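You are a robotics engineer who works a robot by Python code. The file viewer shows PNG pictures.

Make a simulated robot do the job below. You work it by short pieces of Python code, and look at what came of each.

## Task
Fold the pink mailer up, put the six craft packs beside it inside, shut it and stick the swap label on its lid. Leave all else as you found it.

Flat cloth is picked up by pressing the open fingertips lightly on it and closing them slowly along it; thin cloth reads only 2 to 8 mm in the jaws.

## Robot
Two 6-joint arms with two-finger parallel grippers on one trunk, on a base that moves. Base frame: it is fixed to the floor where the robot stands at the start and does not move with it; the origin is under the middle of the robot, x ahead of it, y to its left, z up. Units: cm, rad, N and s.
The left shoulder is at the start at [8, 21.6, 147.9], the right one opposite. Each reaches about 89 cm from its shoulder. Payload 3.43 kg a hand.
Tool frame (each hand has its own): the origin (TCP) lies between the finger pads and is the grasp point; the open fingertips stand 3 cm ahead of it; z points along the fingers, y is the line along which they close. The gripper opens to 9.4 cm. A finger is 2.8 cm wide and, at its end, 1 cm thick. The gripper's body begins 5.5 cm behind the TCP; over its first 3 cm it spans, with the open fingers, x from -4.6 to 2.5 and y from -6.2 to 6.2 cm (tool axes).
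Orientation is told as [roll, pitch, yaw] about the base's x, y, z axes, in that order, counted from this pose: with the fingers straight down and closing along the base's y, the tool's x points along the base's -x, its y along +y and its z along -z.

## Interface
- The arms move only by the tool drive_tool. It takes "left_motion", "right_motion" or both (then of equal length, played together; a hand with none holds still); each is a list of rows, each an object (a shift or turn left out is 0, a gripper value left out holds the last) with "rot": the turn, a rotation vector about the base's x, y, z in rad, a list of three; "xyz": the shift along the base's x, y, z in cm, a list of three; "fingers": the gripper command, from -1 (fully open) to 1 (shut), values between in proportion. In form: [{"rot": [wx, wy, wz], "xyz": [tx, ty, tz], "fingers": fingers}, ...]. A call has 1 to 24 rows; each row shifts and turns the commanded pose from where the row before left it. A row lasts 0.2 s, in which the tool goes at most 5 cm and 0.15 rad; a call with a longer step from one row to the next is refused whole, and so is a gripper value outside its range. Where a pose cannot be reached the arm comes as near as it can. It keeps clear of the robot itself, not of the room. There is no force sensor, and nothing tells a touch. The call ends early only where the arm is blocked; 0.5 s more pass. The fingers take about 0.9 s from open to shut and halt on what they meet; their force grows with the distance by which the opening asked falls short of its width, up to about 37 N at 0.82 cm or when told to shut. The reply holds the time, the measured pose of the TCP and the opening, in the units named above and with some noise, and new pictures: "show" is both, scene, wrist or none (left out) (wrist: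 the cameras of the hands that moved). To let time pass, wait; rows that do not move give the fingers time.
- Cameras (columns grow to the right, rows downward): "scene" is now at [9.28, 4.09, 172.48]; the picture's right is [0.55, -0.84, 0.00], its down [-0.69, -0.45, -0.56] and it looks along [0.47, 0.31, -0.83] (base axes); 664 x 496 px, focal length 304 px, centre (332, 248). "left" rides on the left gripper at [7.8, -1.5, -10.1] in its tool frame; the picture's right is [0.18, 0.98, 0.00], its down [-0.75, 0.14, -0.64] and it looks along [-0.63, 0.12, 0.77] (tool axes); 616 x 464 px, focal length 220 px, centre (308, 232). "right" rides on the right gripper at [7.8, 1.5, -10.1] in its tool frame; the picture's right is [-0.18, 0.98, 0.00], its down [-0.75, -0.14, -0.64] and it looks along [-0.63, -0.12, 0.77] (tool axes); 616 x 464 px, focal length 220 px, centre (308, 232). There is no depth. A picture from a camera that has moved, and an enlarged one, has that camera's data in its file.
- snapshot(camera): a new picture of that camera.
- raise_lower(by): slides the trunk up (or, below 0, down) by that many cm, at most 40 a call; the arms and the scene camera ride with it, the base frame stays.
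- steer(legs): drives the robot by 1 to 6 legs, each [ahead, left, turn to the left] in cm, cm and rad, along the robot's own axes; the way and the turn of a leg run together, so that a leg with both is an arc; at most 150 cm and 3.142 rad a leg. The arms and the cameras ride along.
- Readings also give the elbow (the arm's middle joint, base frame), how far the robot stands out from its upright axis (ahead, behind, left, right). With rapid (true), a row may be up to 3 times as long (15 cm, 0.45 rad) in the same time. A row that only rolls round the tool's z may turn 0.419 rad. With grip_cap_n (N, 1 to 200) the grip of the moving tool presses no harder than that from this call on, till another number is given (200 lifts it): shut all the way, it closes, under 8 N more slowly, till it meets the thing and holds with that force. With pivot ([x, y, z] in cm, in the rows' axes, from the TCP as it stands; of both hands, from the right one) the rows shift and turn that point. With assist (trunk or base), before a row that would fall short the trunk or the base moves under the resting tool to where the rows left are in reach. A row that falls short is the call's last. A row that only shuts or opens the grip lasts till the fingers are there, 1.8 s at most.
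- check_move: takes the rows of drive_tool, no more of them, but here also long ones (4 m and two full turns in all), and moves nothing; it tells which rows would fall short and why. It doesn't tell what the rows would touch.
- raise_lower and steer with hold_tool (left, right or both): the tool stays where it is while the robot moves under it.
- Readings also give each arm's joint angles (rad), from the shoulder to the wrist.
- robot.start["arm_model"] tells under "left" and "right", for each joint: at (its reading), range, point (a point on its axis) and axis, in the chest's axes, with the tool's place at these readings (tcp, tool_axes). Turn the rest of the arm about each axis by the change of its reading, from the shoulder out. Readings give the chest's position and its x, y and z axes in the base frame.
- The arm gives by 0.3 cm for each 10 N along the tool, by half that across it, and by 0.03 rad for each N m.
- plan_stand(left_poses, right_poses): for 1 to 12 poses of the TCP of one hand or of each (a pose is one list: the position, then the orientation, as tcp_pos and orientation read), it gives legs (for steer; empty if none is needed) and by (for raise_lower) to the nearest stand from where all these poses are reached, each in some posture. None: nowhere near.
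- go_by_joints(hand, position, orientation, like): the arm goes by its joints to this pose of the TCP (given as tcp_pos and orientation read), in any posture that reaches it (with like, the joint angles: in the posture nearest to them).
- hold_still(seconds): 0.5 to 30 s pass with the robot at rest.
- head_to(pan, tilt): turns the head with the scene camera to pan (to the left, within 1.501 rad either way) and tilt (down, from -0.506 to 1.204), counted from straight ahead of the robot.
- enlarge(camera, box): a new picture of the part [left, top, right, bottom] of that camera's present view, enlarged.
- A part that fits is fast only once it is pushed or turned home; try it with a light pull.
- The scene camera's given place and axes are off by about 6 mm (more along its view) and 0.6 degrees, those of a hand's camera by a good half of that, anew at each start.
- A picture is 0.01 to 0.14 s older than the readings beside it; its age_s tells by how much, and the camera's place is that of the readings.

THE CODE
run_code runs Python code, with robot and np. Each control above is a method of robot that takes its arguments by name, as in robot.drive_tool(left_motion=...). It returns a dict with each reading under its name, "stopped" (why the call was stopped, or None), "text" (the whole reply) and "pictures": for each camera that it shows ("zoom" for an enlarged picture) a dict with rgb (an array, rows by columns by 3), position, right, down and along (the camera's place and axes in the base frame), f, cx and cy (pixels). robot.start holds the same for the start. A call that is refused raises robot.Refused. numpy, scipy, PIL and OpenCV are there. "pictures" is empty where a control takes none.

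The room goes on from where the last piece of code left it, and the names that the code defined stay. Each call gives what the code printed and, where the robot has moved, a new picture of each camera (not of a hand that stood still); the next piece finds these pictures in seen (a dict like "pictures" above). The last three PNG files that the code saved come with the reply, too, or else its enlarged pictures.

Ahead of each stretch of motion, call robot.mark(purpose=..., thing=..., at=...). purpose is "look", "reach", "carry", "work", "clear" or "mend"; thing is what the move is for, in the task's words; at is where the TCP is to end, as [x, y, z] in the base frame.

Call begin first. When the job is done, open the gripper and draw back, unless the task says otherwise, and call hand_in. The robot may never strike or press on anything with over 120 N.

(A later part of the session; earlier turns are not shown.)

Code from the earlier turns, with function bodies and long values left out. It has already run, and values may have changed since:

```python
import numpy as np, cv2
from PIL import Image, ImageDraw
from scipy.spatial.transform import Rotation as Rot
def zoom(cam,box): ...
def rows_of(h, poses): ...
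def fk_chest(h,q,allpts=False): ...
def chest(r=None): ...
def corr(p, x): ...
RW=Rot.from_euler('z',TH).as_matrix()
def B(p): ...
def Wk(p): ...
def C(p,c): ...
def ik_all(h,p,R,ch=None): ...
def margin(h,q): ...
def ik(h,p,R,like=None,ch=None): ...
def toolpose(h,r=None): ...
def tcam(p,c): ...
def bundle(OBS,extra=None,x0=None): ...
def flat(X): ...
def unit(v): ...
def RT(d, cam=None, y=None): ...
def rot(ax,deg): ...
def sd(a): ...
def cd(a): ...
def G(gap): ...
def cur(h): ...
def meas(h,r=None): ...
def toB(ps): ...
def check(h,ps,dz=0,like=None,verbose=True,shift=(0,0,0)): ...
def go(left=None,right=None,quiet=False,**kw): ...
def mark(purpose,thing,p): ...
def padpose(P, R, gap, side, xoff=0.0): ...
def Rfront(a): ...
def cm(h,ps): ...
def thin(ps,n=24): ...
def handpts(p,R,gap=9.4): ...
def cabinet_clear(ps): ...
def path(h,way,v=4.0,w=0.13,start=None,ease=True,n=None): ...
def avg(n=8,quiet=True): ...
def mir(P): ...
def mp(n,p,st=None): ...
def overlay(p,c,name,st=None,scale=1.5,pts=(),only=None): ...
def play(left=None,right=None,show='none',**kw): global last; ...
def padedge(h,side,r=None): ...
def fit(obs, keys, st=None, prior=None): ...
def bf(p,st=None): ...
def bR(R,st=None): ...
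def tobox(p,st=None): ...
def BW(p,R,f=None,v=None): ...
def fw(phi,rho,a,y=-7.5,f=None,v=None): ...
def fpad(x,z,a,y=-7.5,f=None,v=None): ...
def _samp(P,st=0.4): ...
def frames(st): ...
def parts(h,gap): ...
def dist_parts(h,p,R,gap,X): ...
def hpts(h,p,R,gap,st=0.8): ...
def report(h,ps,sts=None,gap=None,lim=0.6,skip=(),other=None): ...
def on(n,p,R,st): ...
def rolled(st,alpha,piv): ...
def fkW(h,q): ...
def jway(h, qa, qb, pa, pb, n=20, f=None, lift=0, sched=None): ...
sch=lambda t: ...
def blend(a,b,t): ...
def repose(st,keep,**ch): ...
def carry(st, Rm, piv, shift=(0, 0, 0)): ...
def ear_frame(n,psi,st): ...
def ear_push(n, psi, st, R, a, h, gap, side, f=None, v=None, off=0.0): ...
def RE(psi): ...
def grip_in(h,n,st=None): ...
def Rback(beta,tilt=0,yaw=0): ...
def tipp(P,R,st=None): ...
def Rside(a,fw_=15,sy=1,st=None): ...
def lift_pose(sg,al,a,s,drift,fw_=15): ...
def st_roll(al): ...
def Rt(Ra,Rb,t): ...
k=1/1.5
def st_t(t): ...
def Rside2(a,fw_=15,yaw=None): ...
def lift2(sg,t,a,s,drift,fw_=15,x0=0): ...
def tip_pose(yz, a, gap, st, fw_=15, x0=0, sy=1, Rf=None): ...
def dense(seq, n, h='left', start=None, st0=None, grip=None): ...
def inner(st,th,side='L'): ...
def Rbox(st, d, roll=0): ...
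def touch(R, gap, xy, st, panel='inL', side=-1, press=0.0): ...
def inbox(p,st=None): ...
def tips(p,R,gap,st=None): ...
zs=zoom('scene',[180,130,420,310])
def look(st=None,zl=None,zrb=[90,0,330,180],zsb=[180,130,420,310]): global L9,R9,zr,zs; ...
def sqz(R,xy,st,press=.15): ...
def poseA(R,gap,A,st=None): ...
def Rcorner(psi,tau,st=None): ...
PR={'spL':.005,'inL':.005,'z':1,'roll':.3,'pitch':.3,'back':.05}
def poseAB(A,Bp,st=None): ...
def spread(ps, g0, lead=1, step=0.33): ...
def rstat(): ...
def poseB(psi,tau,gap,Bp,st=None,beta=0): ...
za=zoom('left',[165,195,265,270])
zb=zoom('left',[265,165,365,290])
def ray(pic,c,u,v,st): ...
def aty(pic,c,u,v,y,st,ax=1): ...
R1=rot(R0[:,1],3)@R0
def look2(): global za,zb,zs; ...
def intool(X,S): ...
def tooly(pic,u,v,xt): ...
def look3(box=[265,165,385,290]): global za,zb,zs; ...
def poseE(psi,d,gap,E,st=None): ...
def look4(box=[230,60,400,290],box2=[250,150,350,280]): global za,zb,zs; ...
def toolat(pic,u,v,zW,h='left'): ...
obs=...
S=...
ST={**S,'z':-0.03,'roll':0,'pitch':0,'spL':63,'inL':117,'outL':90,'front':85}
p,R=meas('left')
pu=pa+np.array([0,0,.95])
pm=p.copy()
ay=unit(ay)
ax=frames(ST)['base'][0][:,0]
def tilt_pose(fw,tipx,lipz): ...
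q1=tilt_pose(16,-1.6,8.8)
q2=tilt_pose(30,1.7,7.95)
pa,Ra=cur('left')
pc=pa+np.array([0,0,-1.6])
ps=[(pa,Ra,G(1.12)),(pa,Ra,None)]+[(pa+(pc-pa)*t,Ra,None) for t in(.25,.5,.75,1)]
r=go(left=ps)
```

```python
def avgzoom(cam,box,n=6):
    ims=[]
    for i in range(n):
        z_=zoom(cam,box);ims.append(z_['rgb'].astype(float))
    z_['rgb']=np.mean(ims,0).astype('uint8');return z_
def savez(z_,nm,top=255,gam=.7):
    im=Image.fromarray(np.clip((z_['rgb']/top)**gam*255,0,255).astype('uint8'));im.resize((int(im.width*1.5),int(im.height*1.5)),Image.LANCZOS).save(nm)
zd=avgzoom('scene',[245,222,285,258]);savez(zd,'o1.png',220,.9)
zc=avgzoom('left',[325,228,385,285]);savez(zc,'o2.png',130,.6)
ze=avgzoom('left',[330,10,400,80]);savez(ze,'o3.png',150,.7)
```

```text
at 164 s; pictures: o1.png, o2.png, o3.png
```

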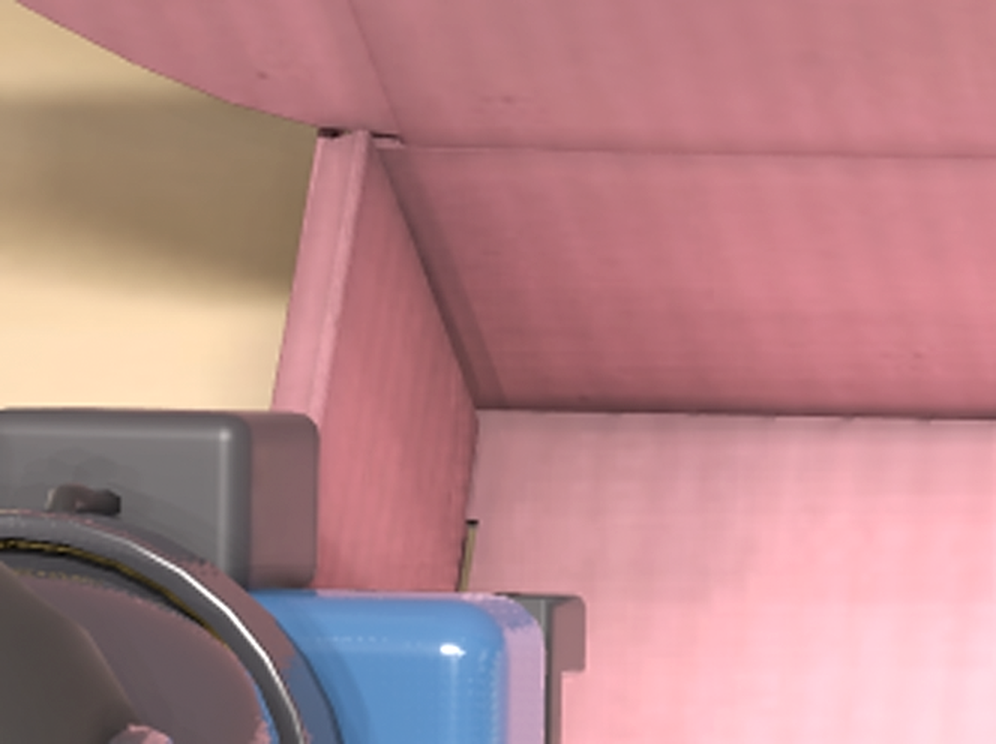

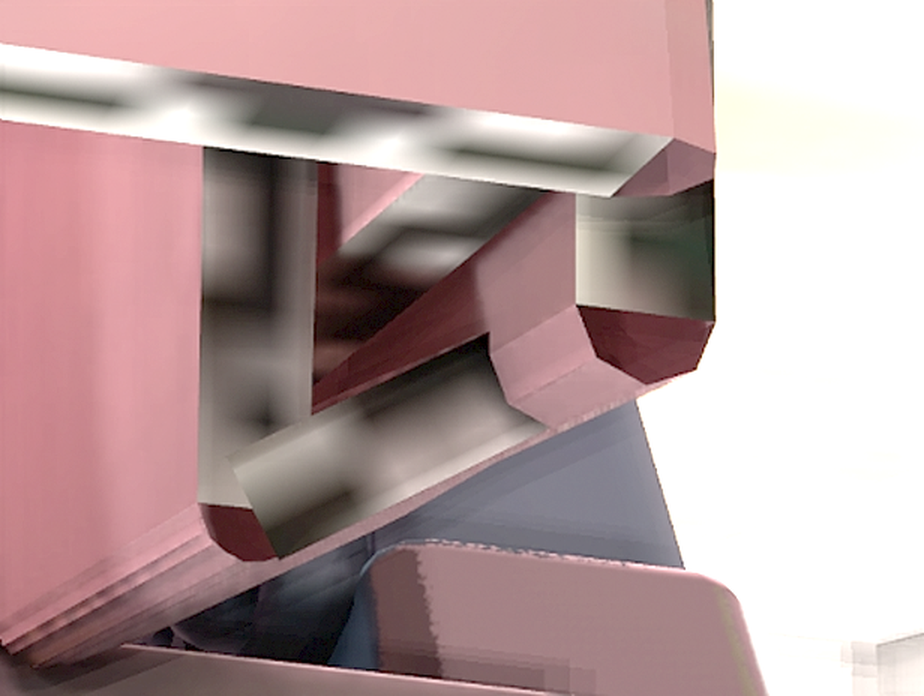

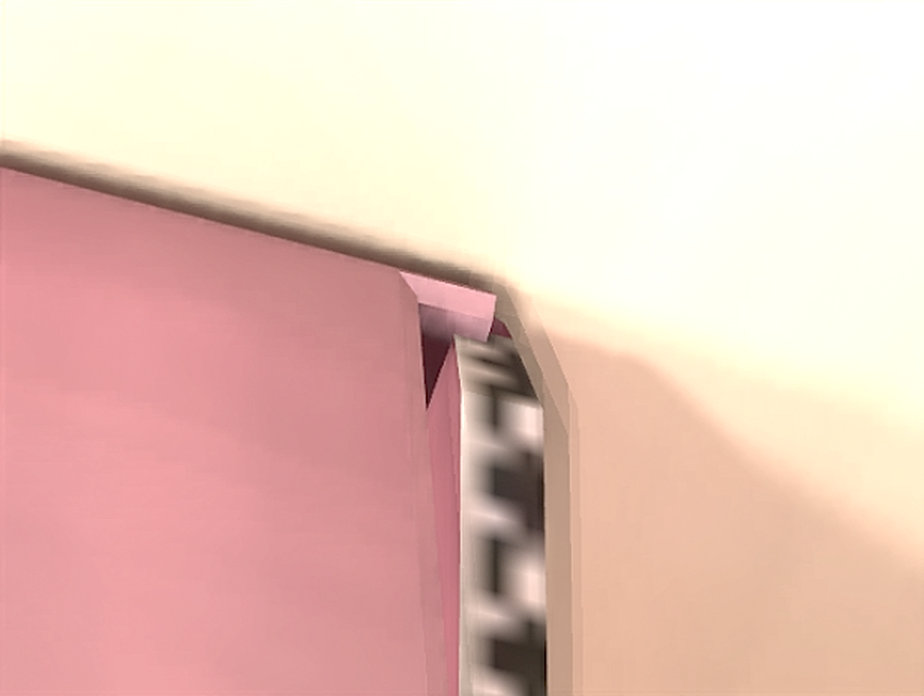

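```python
obs=[(zs,'s','lid',(29.15,10.28),279*k,270*k),(zs,'s','lid',(29.15,-10.28),641*k,277*k),
(zs,'s','inR',(-6.8,-26.48),879*k,657*k),(zs,'s','inR',(6.8,-26.48),868*k,475*k),(zs,'s','base',(5.46,-10.7),646*k,491*k),(zs,'s','front',(-14.7,-11.07,-.1),650*k,632*k)]+\
[(zc,'l','outL',(-7.53,18.73,0),577*k,306*k),(zc,'l','outL',(-7.53,18.73,-.2),714*k,321*k),(ze,'l','outL',(-7.53,11.35,0),455*k,336*k),(zc,'l','front',(-14.7,11.07,-.2),670*k,137*k),(zc,'l','front',(-14.7,11.07,0),611*k,196*k),(zc,'l','inL',(-7.17,19.38,-.2),198*k,503*k),(zc,'l','spL',(-7.17,19.38,0),230*k,457*k),(zc,'l','spL',(-7.17,19.38,-.2),278*k,558*k),(zc,'l','spL',(-7.17,18.73,0),489*k,334*k)]*4
S=fit(obs,['x','y','z','yaw','roll','pitch','back','lid','front','outL','spL','inL'],{**ST,'z':0,'roll':0.0,'pitch':-.1},prior={**PR,'roll':.3})
overlay(zc,'l','o1.png',S,only=['inL','spL','outL','front','fearL'])
print('cam',ray(zc,'l',0,0,S)[0])
print('outer top',aty(zc,'l',577,306,-7.53,S,0),aty(zc,'l',714,321,-7.53,S,0),'bottom',aty(ze,'l',455,336,-7.53,S,0))
print('spine',[aty(zc,'l',u,v,-7.17,S,0) for u,v in[(489,334),(545,425),(230,457),(278,558),(198,503),(203,150),(317,165)]])
print('ear inner',[aty(zc,'l',u,v,10.97,S) for u,v in[(420,174),(340,248)]],'outer',[aty(zc,'l',u,v,11.17,S) for u,v in[(545,195),(470,258),(313,385)]])
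p,R=meas('left');print('lip',inbox(p+R@np.array([2.5,0,-5.5]),S),'tip',inbox(p+R@np.array([1.4,0,3]),S))
```

```text
{'x': -5.1, 'y': -1.11, 'z': -0.11, 'yaw': -2.72, 'roll': 0.07, 'pitch': -0.35, 'back': 91.74, 'lid': -1.22, 'front': 83.9, 'outL': 90.66, 'spL': 59.48, 'inL': 116.85} res cm [0.14, -0.02, 0.19, 0.06, 0.23, -0.07, 0.12, 0.1, 0.1, -0.24, -0.05, -0.29, -0.02, 0.03, -0.08, 0.03, 0.07, -0.02, 0.05, -0.02, 0.06, -0.04, 0.01, -0.0, 0.01, 0.0, 0.01, -0.01, 0.06, -0.01, -0.02, 0.03, -0.08, 0.03, 0.07, -0.02, 0.05, -0.02, 0.06, -0.04, 0.01, -0.0, 0.01, 0.0, 0.01, -0.01, 0.06, -0.01, -0.02, 0.03, -0.08, 0.03, 0.07, -0.02, 0.05, -0.02, 0.06, -0.04, 0.01, -0.0, 0.01, 0.0, 0.01, -0.01, 0.06, -0.01, -0.02, 0.03, -0.08, 0.03, 0.07, -0.02, 0.05, -0.02, 0.06, -0.04, 0.01, -0.0, 0.01, 0.0, 0.01, -0.01, 0.06, -0.01]
cam [-12.02   9.28   8.61]
outer top [-7.53 11.18  7.24] [-7.53 11.44  7.24] bottom [-7.53 11.19 -0.06]
spine [array([-7.17, 11.15,  7.21]), array([-7.17, 11.27,  7.38]), array([-7.17, 10.64,  7.52]), array([-7.17, 10.75,  7.7 ]), array([-7.17, 10.59,  7.61]), array([-7.17, 10.56,  6.92]), array([-7.17, 10.8 ,  6.92])]
ear inner [array([-7.27, 10.97,  6.94]), array([-6.79, 10.97,  6.96])] outer [array([-7.41, 11.17,  7.  ]), array([-7.02, 11.17,  7.02]), array([-5.99, 11.17,  7.06])]
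lip [-5.48 10.87  7.44] tip [-0.25 10.94  0.65]
at 164 s; pictures: o1.png
```

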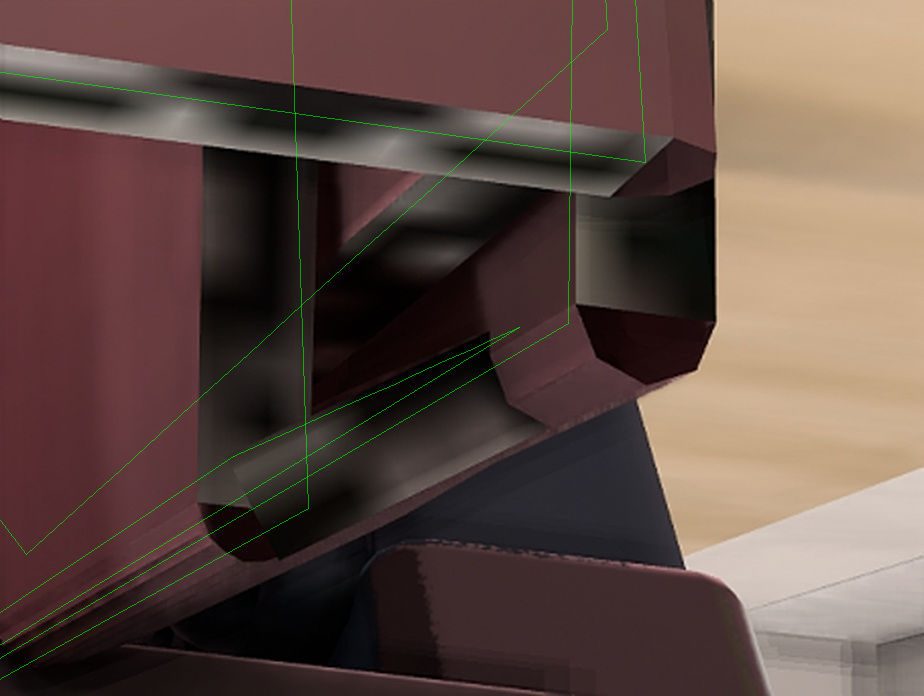

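```python
pa,Ra=cur('left');pc=pa+np.array([0,0,-.65])
ps=[(pa+(pc-pa)*t,Ra,None) for t in(.5,1)]
mark('work','pink mailer: left inner wall tabs',pc)
r=go(left=ps);rstat()
zd=avgzoom('scene',[245,222,285,258]);savez(zd,'o1.png',220,.9)
zc=avgzoom('left',[325,228,385,285]);savez(zc,'o2.png',130,.6)
```

```text
left at [-5.18  9.81  3.77] err [-0.24 -0.02  1.78] rot err [-0.004, 0.004, 0.003] gap 1.33
right err [0.05 0.07 0.14] [-0.009, 0.012, -0.018] 0.67
at 164 s; pictures: scene, o1.png, o2.png
```

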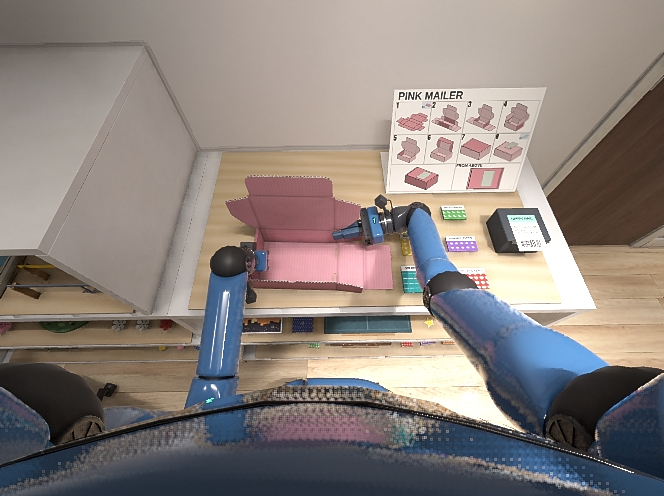

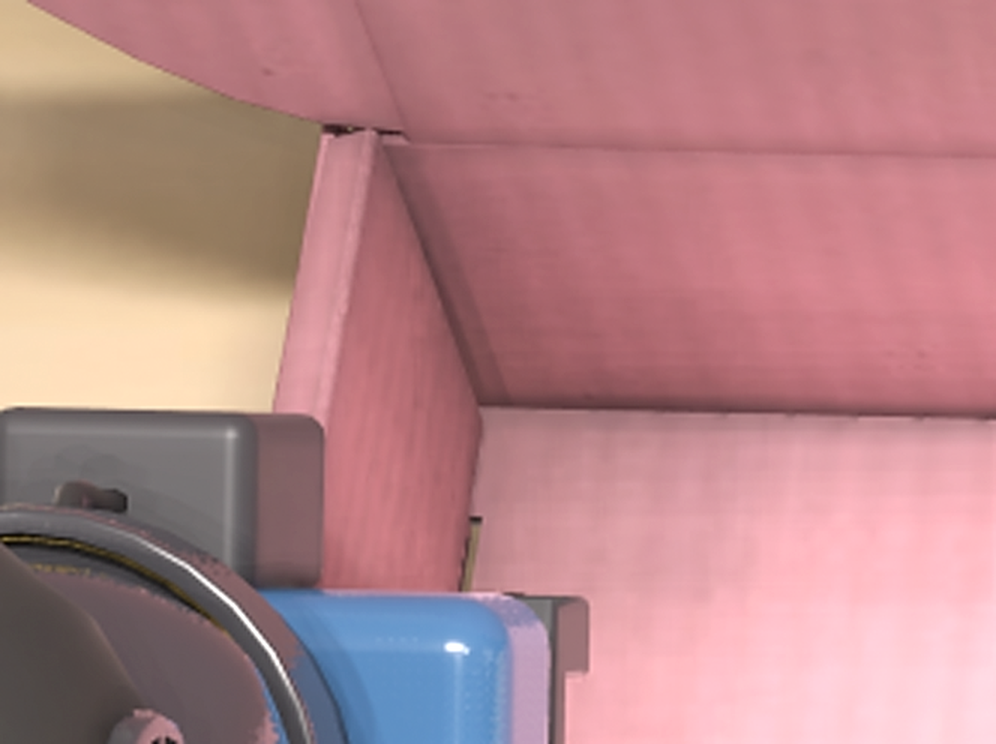

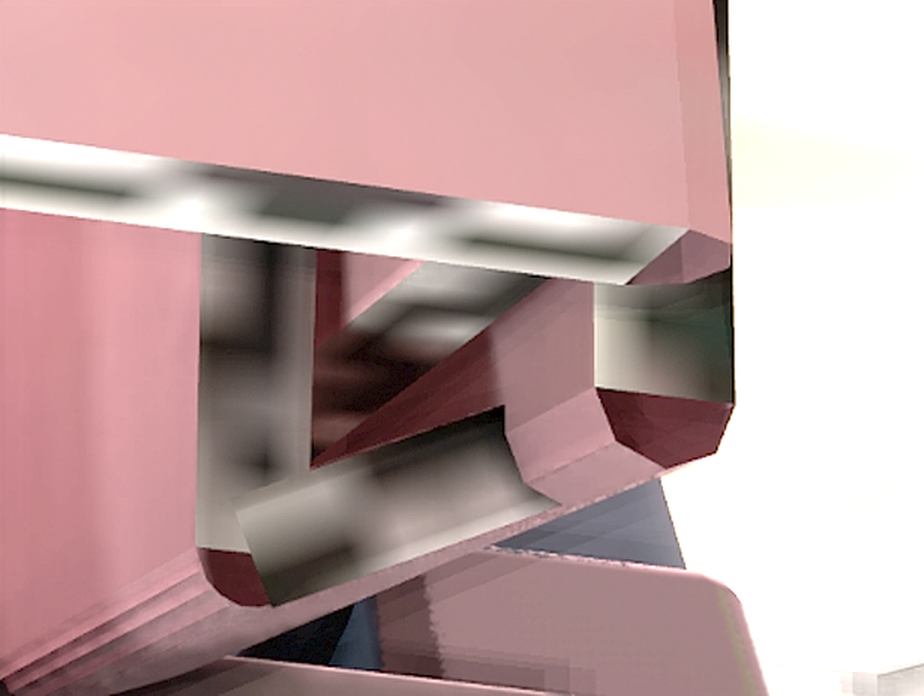

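```python
zt=zoom('left',[165,195,265,270]);p,R=meas('left')
def fake(pic,pn,Rn):
    T=(RW@Rn)@(RW@R).T;o=dict(pic);o['position']=B(pn)+T@(np.array(pic['position'])-B(p))
    for a in('right','down','along'): o[a]=T@np.array(pic[a])
    return o
Sold={**S,'x':-4.59,'y':-1.17,'z':-0.04,'yaw':-3.81,'roll':0.4,'pitch':-0.4}
f151=fake(zt,np.array([-10.82,9.35,5.32]),Rot.from_rotvec([-0.01,-0.007,-0.008]).as_matrix()@R1)
print('t151 slot',aty(f151,'l',212,350,0,Sold,2),aty(f151,'l',459,257,0,Sold,2),'floor corner',aty(f151,'l',100,424,0,Sold,2),aty(f151,'l',0,338,0,Sold,2))
f152=fake(zt,np.array([-9.56,8.67,5.24]),Rot.from_rotvec([0.004,0.004,-0.001]).as_matrix()@R1)
print('t152 back crease',aty(f152,'l',138,335,0,Sold,2),aty(f152,'l',0,213,0,Sold,2))
for y in (8.4,8.6,8.8,9.0,9.2): print(y,[aty(f152,'l',u,v,y,Sold) for u,v in[(258,265),(474,177),(110,348)]])
```

```text
t151 slot [ 5.75 10.54  0.  ] [ 2.65 10.56  0.  ] floor corner [ 7.6  10.87  0.  ] [7.59 9.57 0.  ]
t152 back crease [7.25 9.53 0.  ] [7.26 7.86 0.  ]
8.4 [array([3.76, 8.4 , 1.82]), array([1.54, 8.4 , 1.79]), array([5.15, 8.4 , 2.23])]
8.6 [array([4.15, 8.6 , 1.42]), array([1.86, 8.6 , 1.39]), array([5.58, 8.6 , 1.84])]
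8.8 [array([4.54, 8.8 , 1.02]), array([2.18, 8.8 , 0.99]), array([6.01, 8.8 , 1.46])]
9.0 [array([4.92, 9.  , 0.63]), array([2.5 , 9.  , 0.59]), array([6.44, 9.  , 1.07])]
9.2 [array([5.31, 9.2 , 0.23]), array([2.81, 9.2 , 0.19]), array([6.87, 9.2 , 0.68])]
at 164 s; pictures: 438_zoom.png
```

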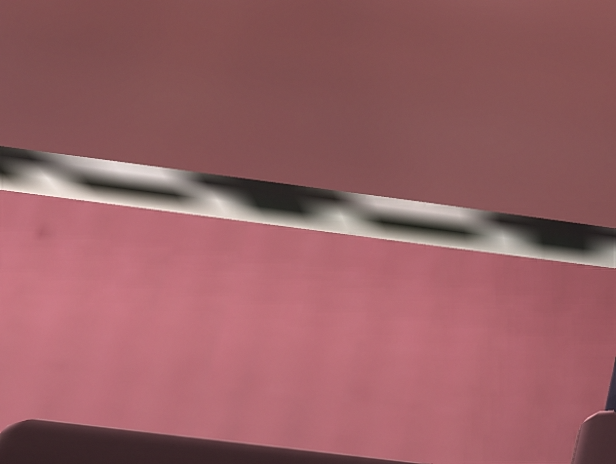

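```python
last=robot.hold_still(seconds=5);print(meas('left')[0]-cur('left')[0],last['left_finger_gap']);rstat()
print([l for l in last['text'].split('\n') if l.split(':')[0] not in robot.start])
zc0=zc;zc=avgzoom('left',[325,228,385,285]);savez(zc,'o2.png',130,.6)
```

```text
[-0.23 -0.01  1.73] 1.32
right err [0.06 0.07 0.17] [-0.008, 0.013, -0.01] 0.67
[]
at 169 s; pictures: scene, o2.png
```

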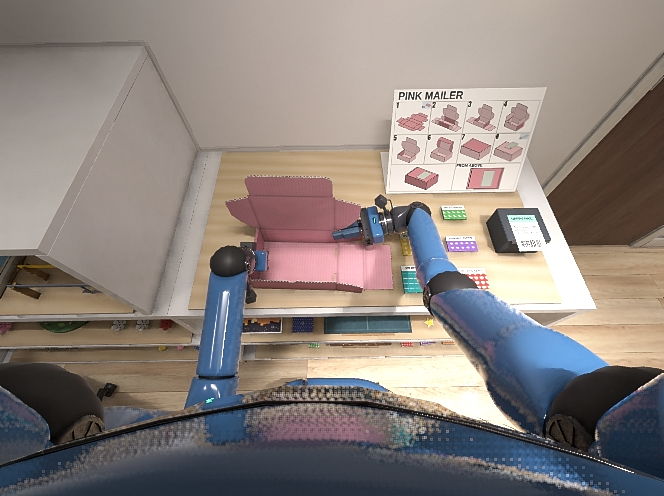

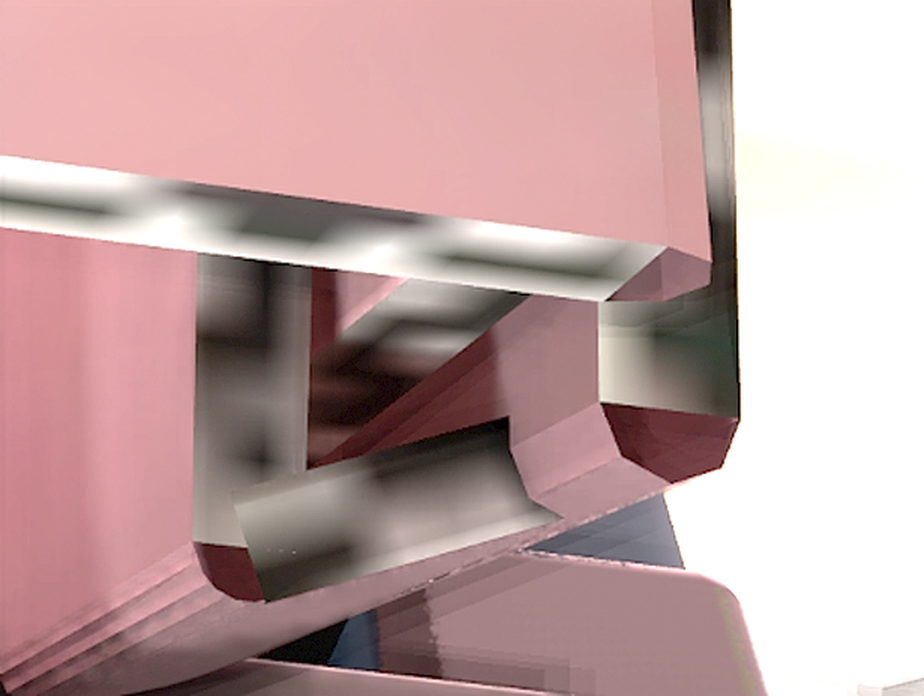

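```python
last=robot.hold_still(seconds=8);print(meas('left')[0]-cur('left')[0],last['left_finger_gap']);rstat()
print([l for l in last['text'].split('\n') if l.split(':')[0] not in robot.start])
zc=avgzoom('left',[325,228,385,285]);savez(zc,'o2.png',130,.6);zd=avgzoom('scene',[245,222,285,258]);savez(zd,'o1.png',220,.9)
```

```text
[-0.19  0.    1.71] 1.33
right err [0.06 0.06 0.16] [-0.007, 0.012, -0.014] 0.67
[]
at 177 s; pictures: scene, o2.png, o1.png
```

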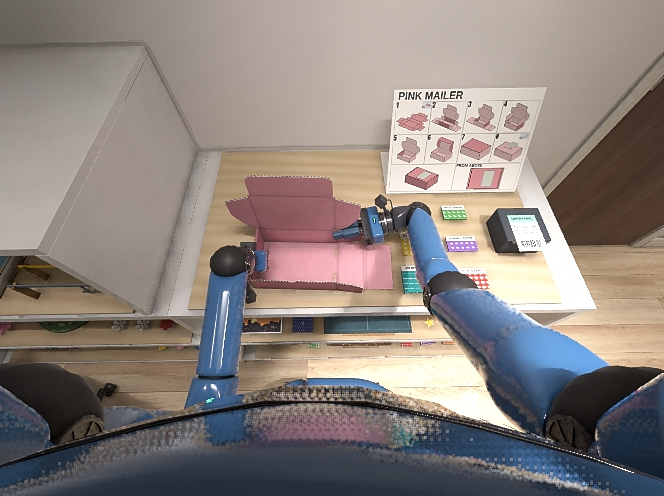

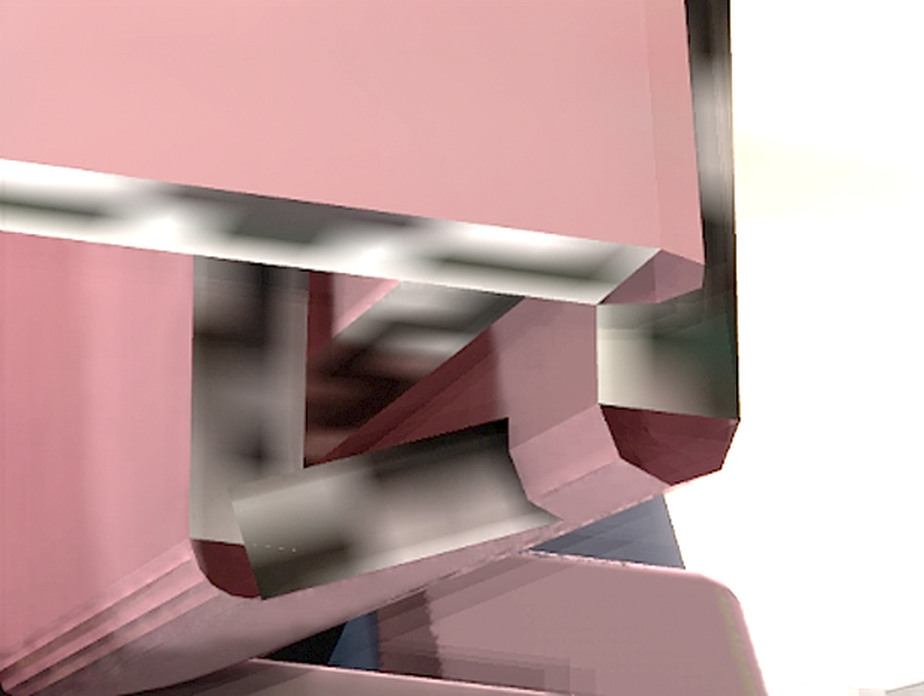

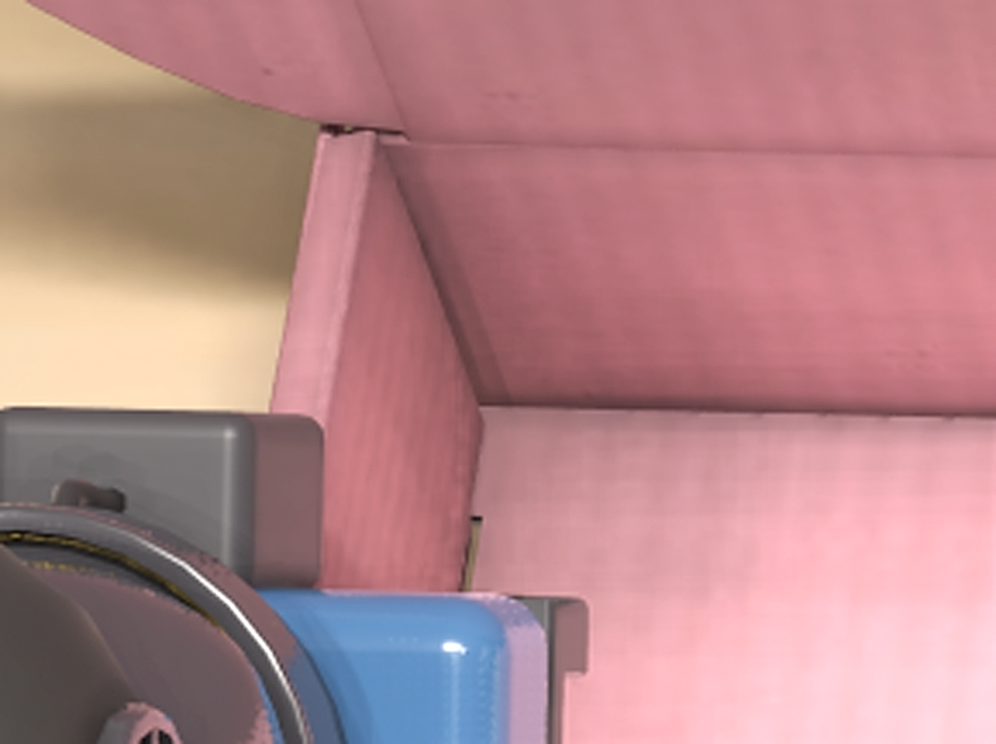

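```python
from scipy.ndimage import gaussian_filter1d
def edgeline(pic,u0,v0,u1,v1,w=8,ch=0,sign=None):
    I=pic['rgb'].astype(float)[...,ch];pts=[]
    for v in np.arange(int(v0*k),int(v1*k)):
        uc=(u0+(u1-u0)*(v/k-v0)/(v1-v0))*k;a=int(round(uc))-w;row=gaussian_filter1d(I[v,a:a+2*w+1],1.0,order=1)
        row=np.abs(row) if sign is None else row*sign;i=int(np.argmax(row[2:-2]))+2;d=(row[i-1]-row[i+1])/(2*(row[i-1]-2*row[i]+row[i+1])-1e-9);pts.append((a+i+d+.5,v+.5))
    P_=np.array(pts);c=np.polyfit(P_[:,1],P_[:,0],1);e=P_[:,0]-np.polyval(c,P_[:,1]);ok=np.abs(e)<2*e.std()+.05;c=np.polyfit(P_[ok,1],P_[ok,0],1)
    return [(np.polyval(c,v*k)/k,v) for v in(v0,v1)],round(e[ok].std(),2)
ST={**S}
for nm,a,x in[('inner face',(193,265,190,530),-7.17),('inner back',(307,285,303,455),-7.17),('outer out',(731,10,738,400),-7.53),('outer in',(597,312,598,398),-7.53)]:
    L_,sd_=edgeline(zc,*a);X=[aty(zc,'l',u,v,x,S,0) for u,v in L_];print(nm,np.round(L_,1).tolist(),sd_,X,'lean deg',np.degrees(np.arctan2(X[1][1]-X[0][1],X[1][2]-X[0][2])).round(2))
I=zd['rgb'].astype(int);print(zd['f'],[ (v,I[v,303:326,1].tolist()) for v in(360,375,388)])
zq=avgzoom('scene',[330,218,370,262]);savez(zq,'o3.png',255,1.0)
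```

```text
inner face [[193.3, 265.0], [189.0, 530.0]] 0.11 [array([-7.17, 10.56,  7.03]), array([-7.17, 10.57,  7.54])] lean deg 1.69
inner back [[308.6, 285.0], [303.5, 455.0]] 0.28 [array([-7.17, 10.79,  7.04]), array([-7.17, 10.79,  7.37])] lean deg -0.0
outer out [[730.7, 10.0], [740.1, 400.0]] 0.11 [array([-7.53, 11.48,  6.5 ]), array([-7.53, 11.48,  7.26])] lean deg -0.32
outer in [[596.4, 312.0], [598.2, 398.0]] 0.08 [array([-7.53, 11.21,  7.13]), array([-7.53, 11.21,  7.29])] lean deg 0.64
4184.1 [(360, [81, 78, 78, 77, 74, 71, 66, 66, 62, 53, 51, 66, 87, 97, 91, 91, 98, 104, 104, 102, 102, 103, 102]), (375, [77, 75, 72, 69, 67, 68, 62, 54, 55, 72, 91, 93, 87, 93, 101, 106, 104, 102, 103, 104, 103, 103, 105]), (388, [79, 74, 70, 66, 56, 48, 55, 75, 91, 91, 88, 98, 109, 114, 111, 108, 108, 108, 108, 107, 109, 109, 110])]
at 177 s; pictures: o3.png
```

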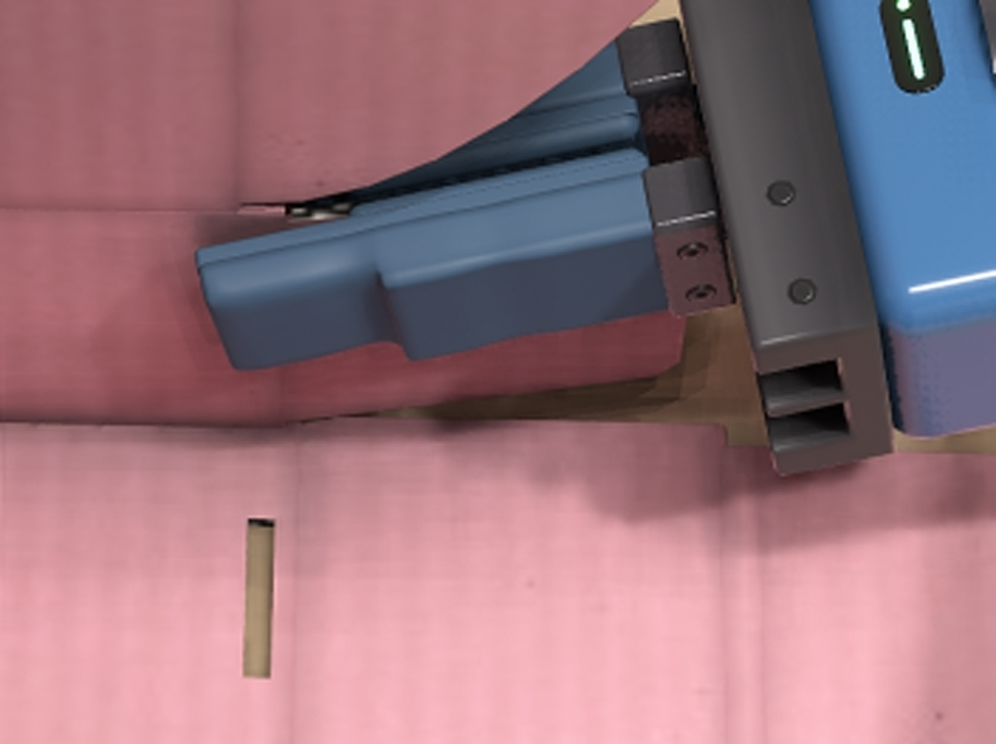

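```python
pa,Ra=cur('left');pm_,Rm_=meas('left');exb=frames(ST)['base'][0][:,0]
piv=pa+np.array([0,0,7.3-pm_[2]])
ps=[]
for a_ in (1.2,2.4,3.6):
    Q=rot(exb,a_);ps.append((piv+Q@(pa-piv),Q@Ra,G(.4)))
ps+=[(ps[-1][0],ps[-1][1],None)]*4
check('left',ps)
mark('work','pink mailer: left inner wall tabs',ps[-1][0])
r=go(left=ps);rstat()
zc=avgzoom('left',[325,228,385,285]);savez(zc,'o2.png',130,.6);zd=avgzoom('scene',[245,222,285,258]);savez(zd,'o1.png',220,.9)
```

```text
left rows 7 margin (np.float64(0.66), 'row', 1, 'joint', 4) max joint step 0.07 wrist dist 45.6 end q [-0.06 -0.15  0.    1.9  -0.09 -1.23  0.03]
left at [-5.14  9.85  3.69] err [-0.2  -0.2   1.69] rot err [-0.049, 0.011, -0.009] gap 1.32
right err [0.07 0.06 0.16] [-0.006, 0.012, -0.014] 0.67
at 179 s; pictures: scene, o2.png, o1.png
```

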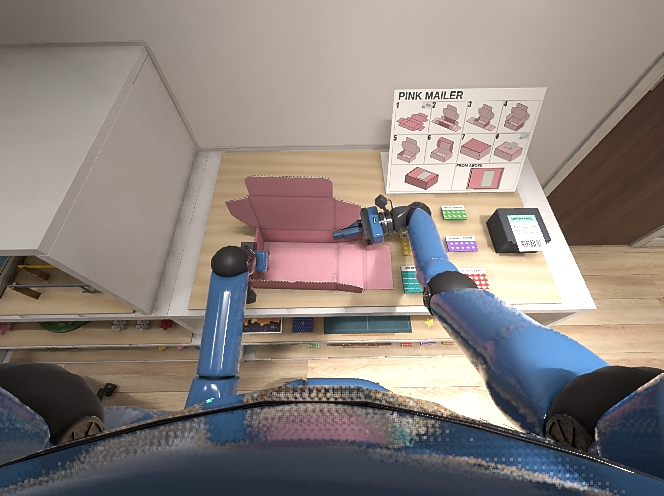

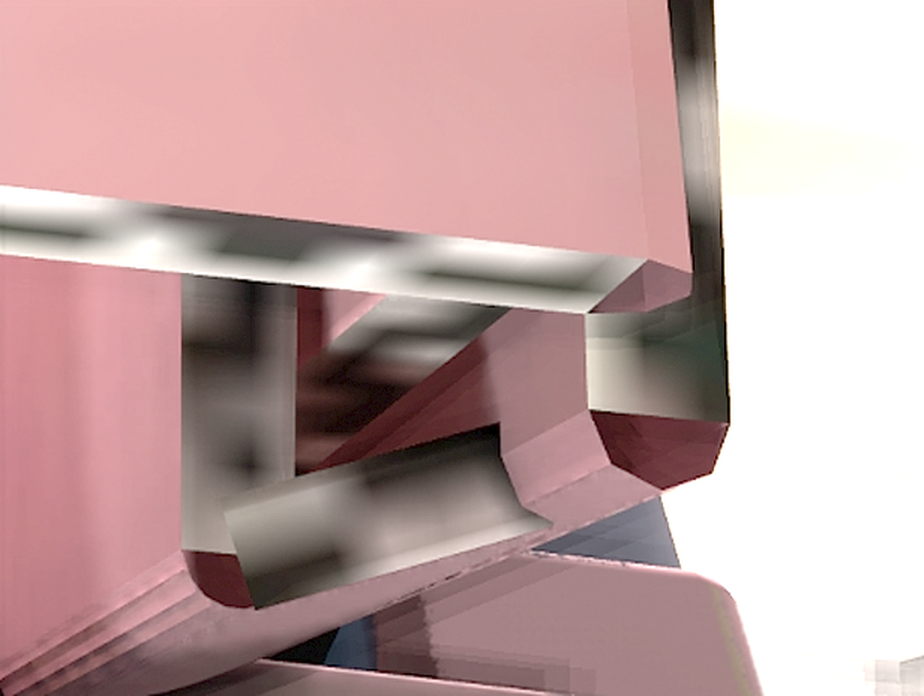

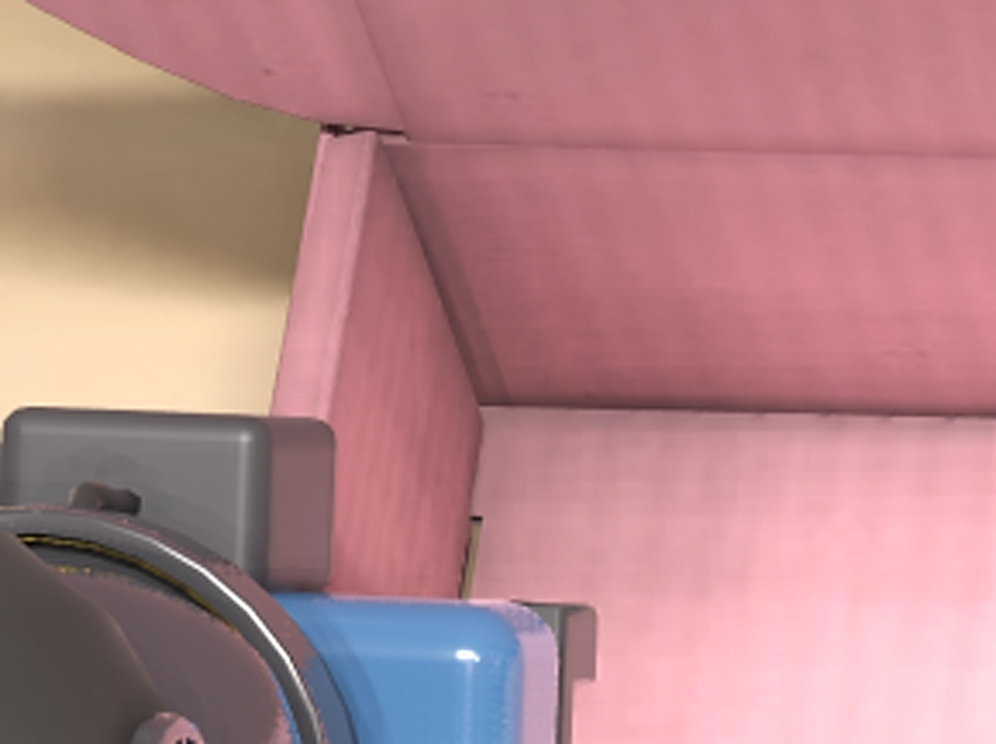

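```python
pa0,Ra0=pa,Ra   # the pose before the lean
up_=np.array([0,0,1.])
ps=[((cur('left')[0]+pa0)/2+up_*.2,Rt(cur('left')[1],Ra0,.5),G(1.44)),(pa0+up_*.6,Ra0,None)]+[(pa0+up_*z_,Ra0,None) for z_ in(1.0,1.3,1.55,1.75,1.75)]
mark('work','pink mailer: left inner wall tabs',pa0)
r=go(left=ps);rstat()
zc=avgzoom('left',[325,218,385,275]);savez(zc,'o2.png',130,.6);zd=avgzoom('scene',[245,222,285,258]);savez(zd,'o1.png',220,.9)
```

```text
left at [-5.14  9.74  3.99] err [-0.19 -0.09  0.25] rot err [0.003, -0.002, 0.001] gap 2.87
right err [0.14 0.12 0.07] [-0.004, 0.015, -0.009] 0.66
at 181 s; pictures: scene, left, o2.png, o1.png
```

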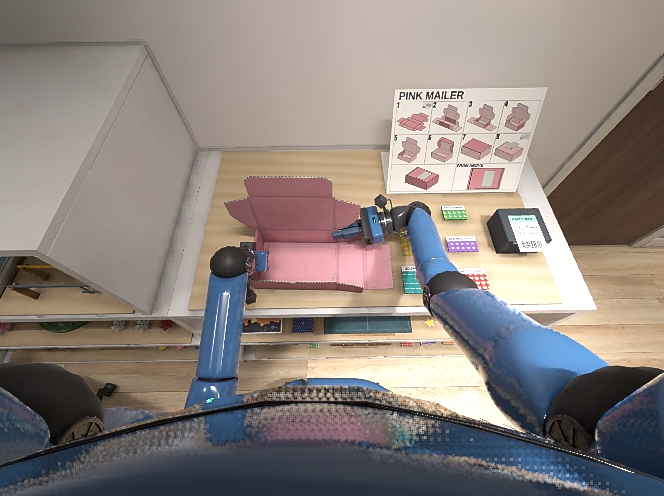

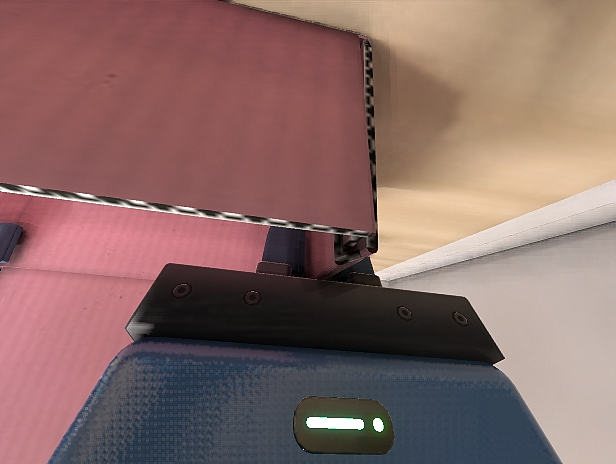

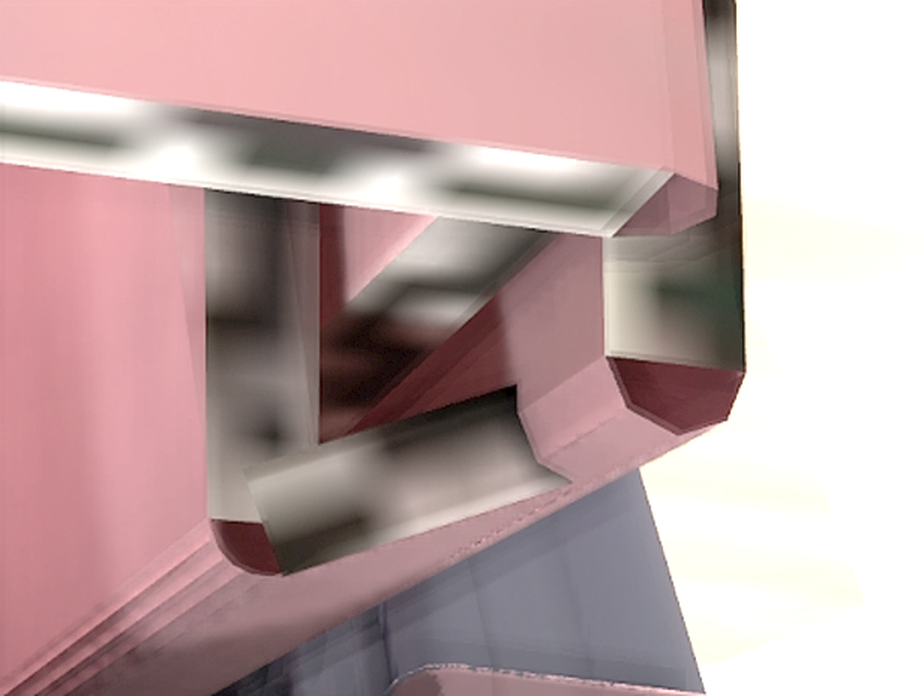

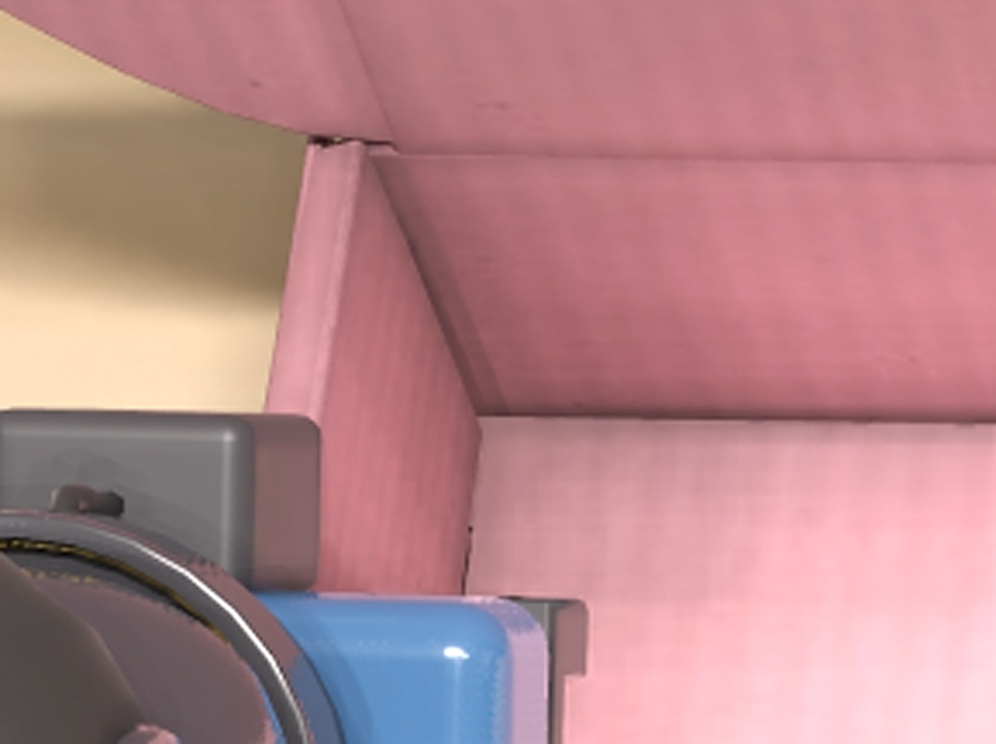

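```python
zd0=avgzoom('scene',[245,222,285,258]);savez(zd0,'o3.png',220,.9)
ps=[(pa0+up_*z_,Ra0,None) for z_ in(1.35,.95,.6,.6,.6)]
r=go(left=ps);rstat()
zc=avgzoom('left',[325,228,385,285]);savez(zc,'o2.png',130,.6);zd=avgzoom('scene',[245,222,285,258]);savez(zd,'o1.png',220,.9)
```

```text
left at [-5.19  9.81  3.7 ] err [-0.25 -0.02  1.11] rot err [0.002, 0.01, 0.002] gap 1.48
right err [ 0.1  -0.05  0.08] [-0.004, 0.014, -0.014] 0.66
at 183 s; pictures: scene, left, o3.png, o2.png, o1.png
```

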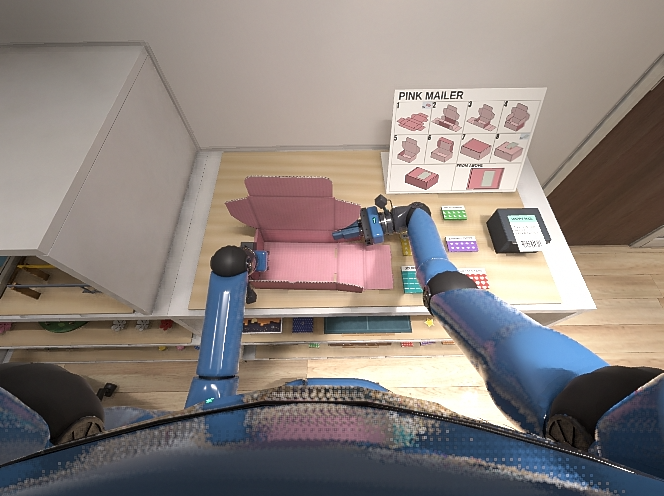

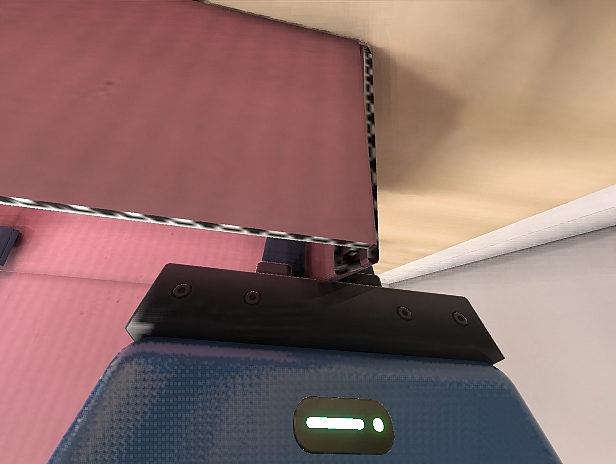

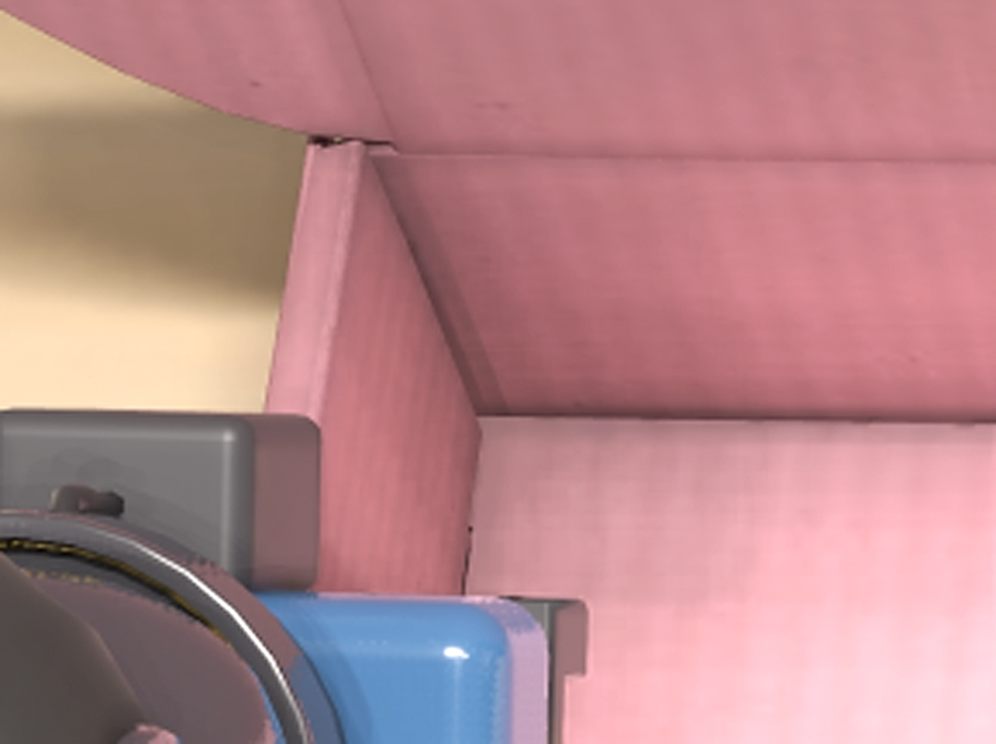

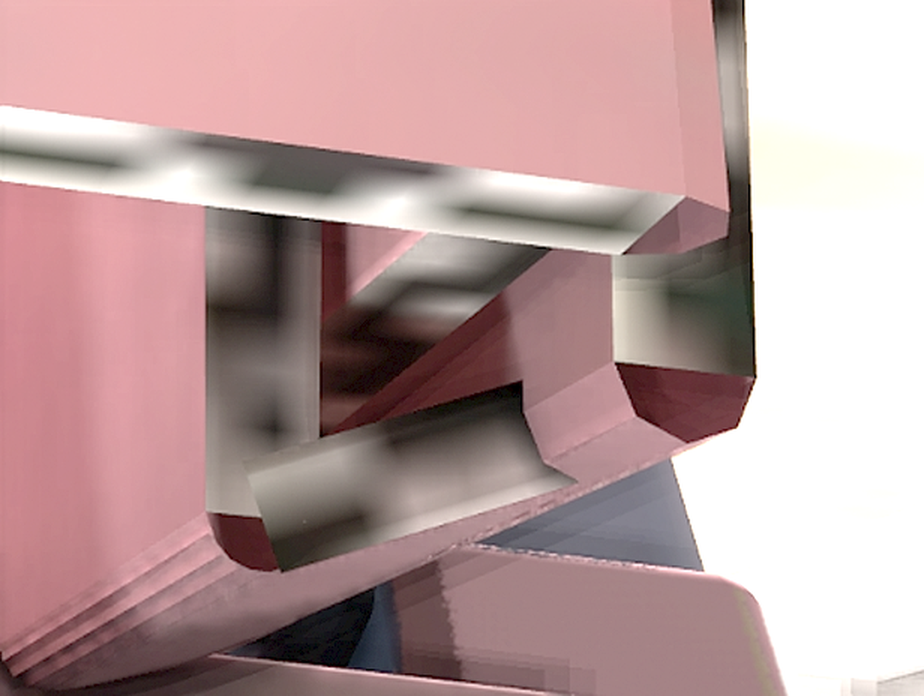

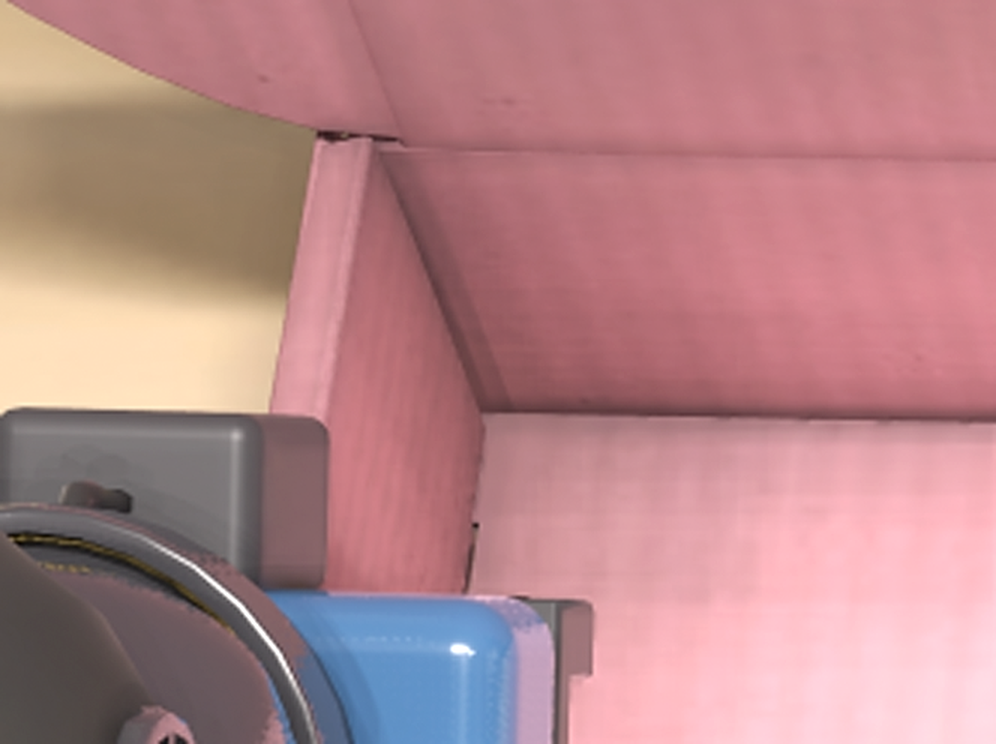

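```python
r=go(left=[(pa0+up_*.25,Ra0,None),(pa0-up_*.1,Ra0,None)])
LOG=[]
for i in range(3):
    z_=avgzoom('left',[325,228,385,285],3);LOG.append(z_)
    if i<2: last=robot.hold_still(seconds=7);print(meas('left')[0]-cur('left')[0],last['left_finger_gap'])
for z_,nm in zip(LOG,['o1.png','o2.png','o3.png']): savez(z_,nm,130,.6)
```

```text
left at [-5.27  9.75  3.64] err [-0.32 -0.08  1.75] rot err [-0.002, 0.017, 0.001] gap 1.49
[-0.34 -0.1   1.72] 1.49
[-0.33 -0.11  1.72] 1.49
at 197 s; pictures: scene, o1.png, o2.png, o3.png
```

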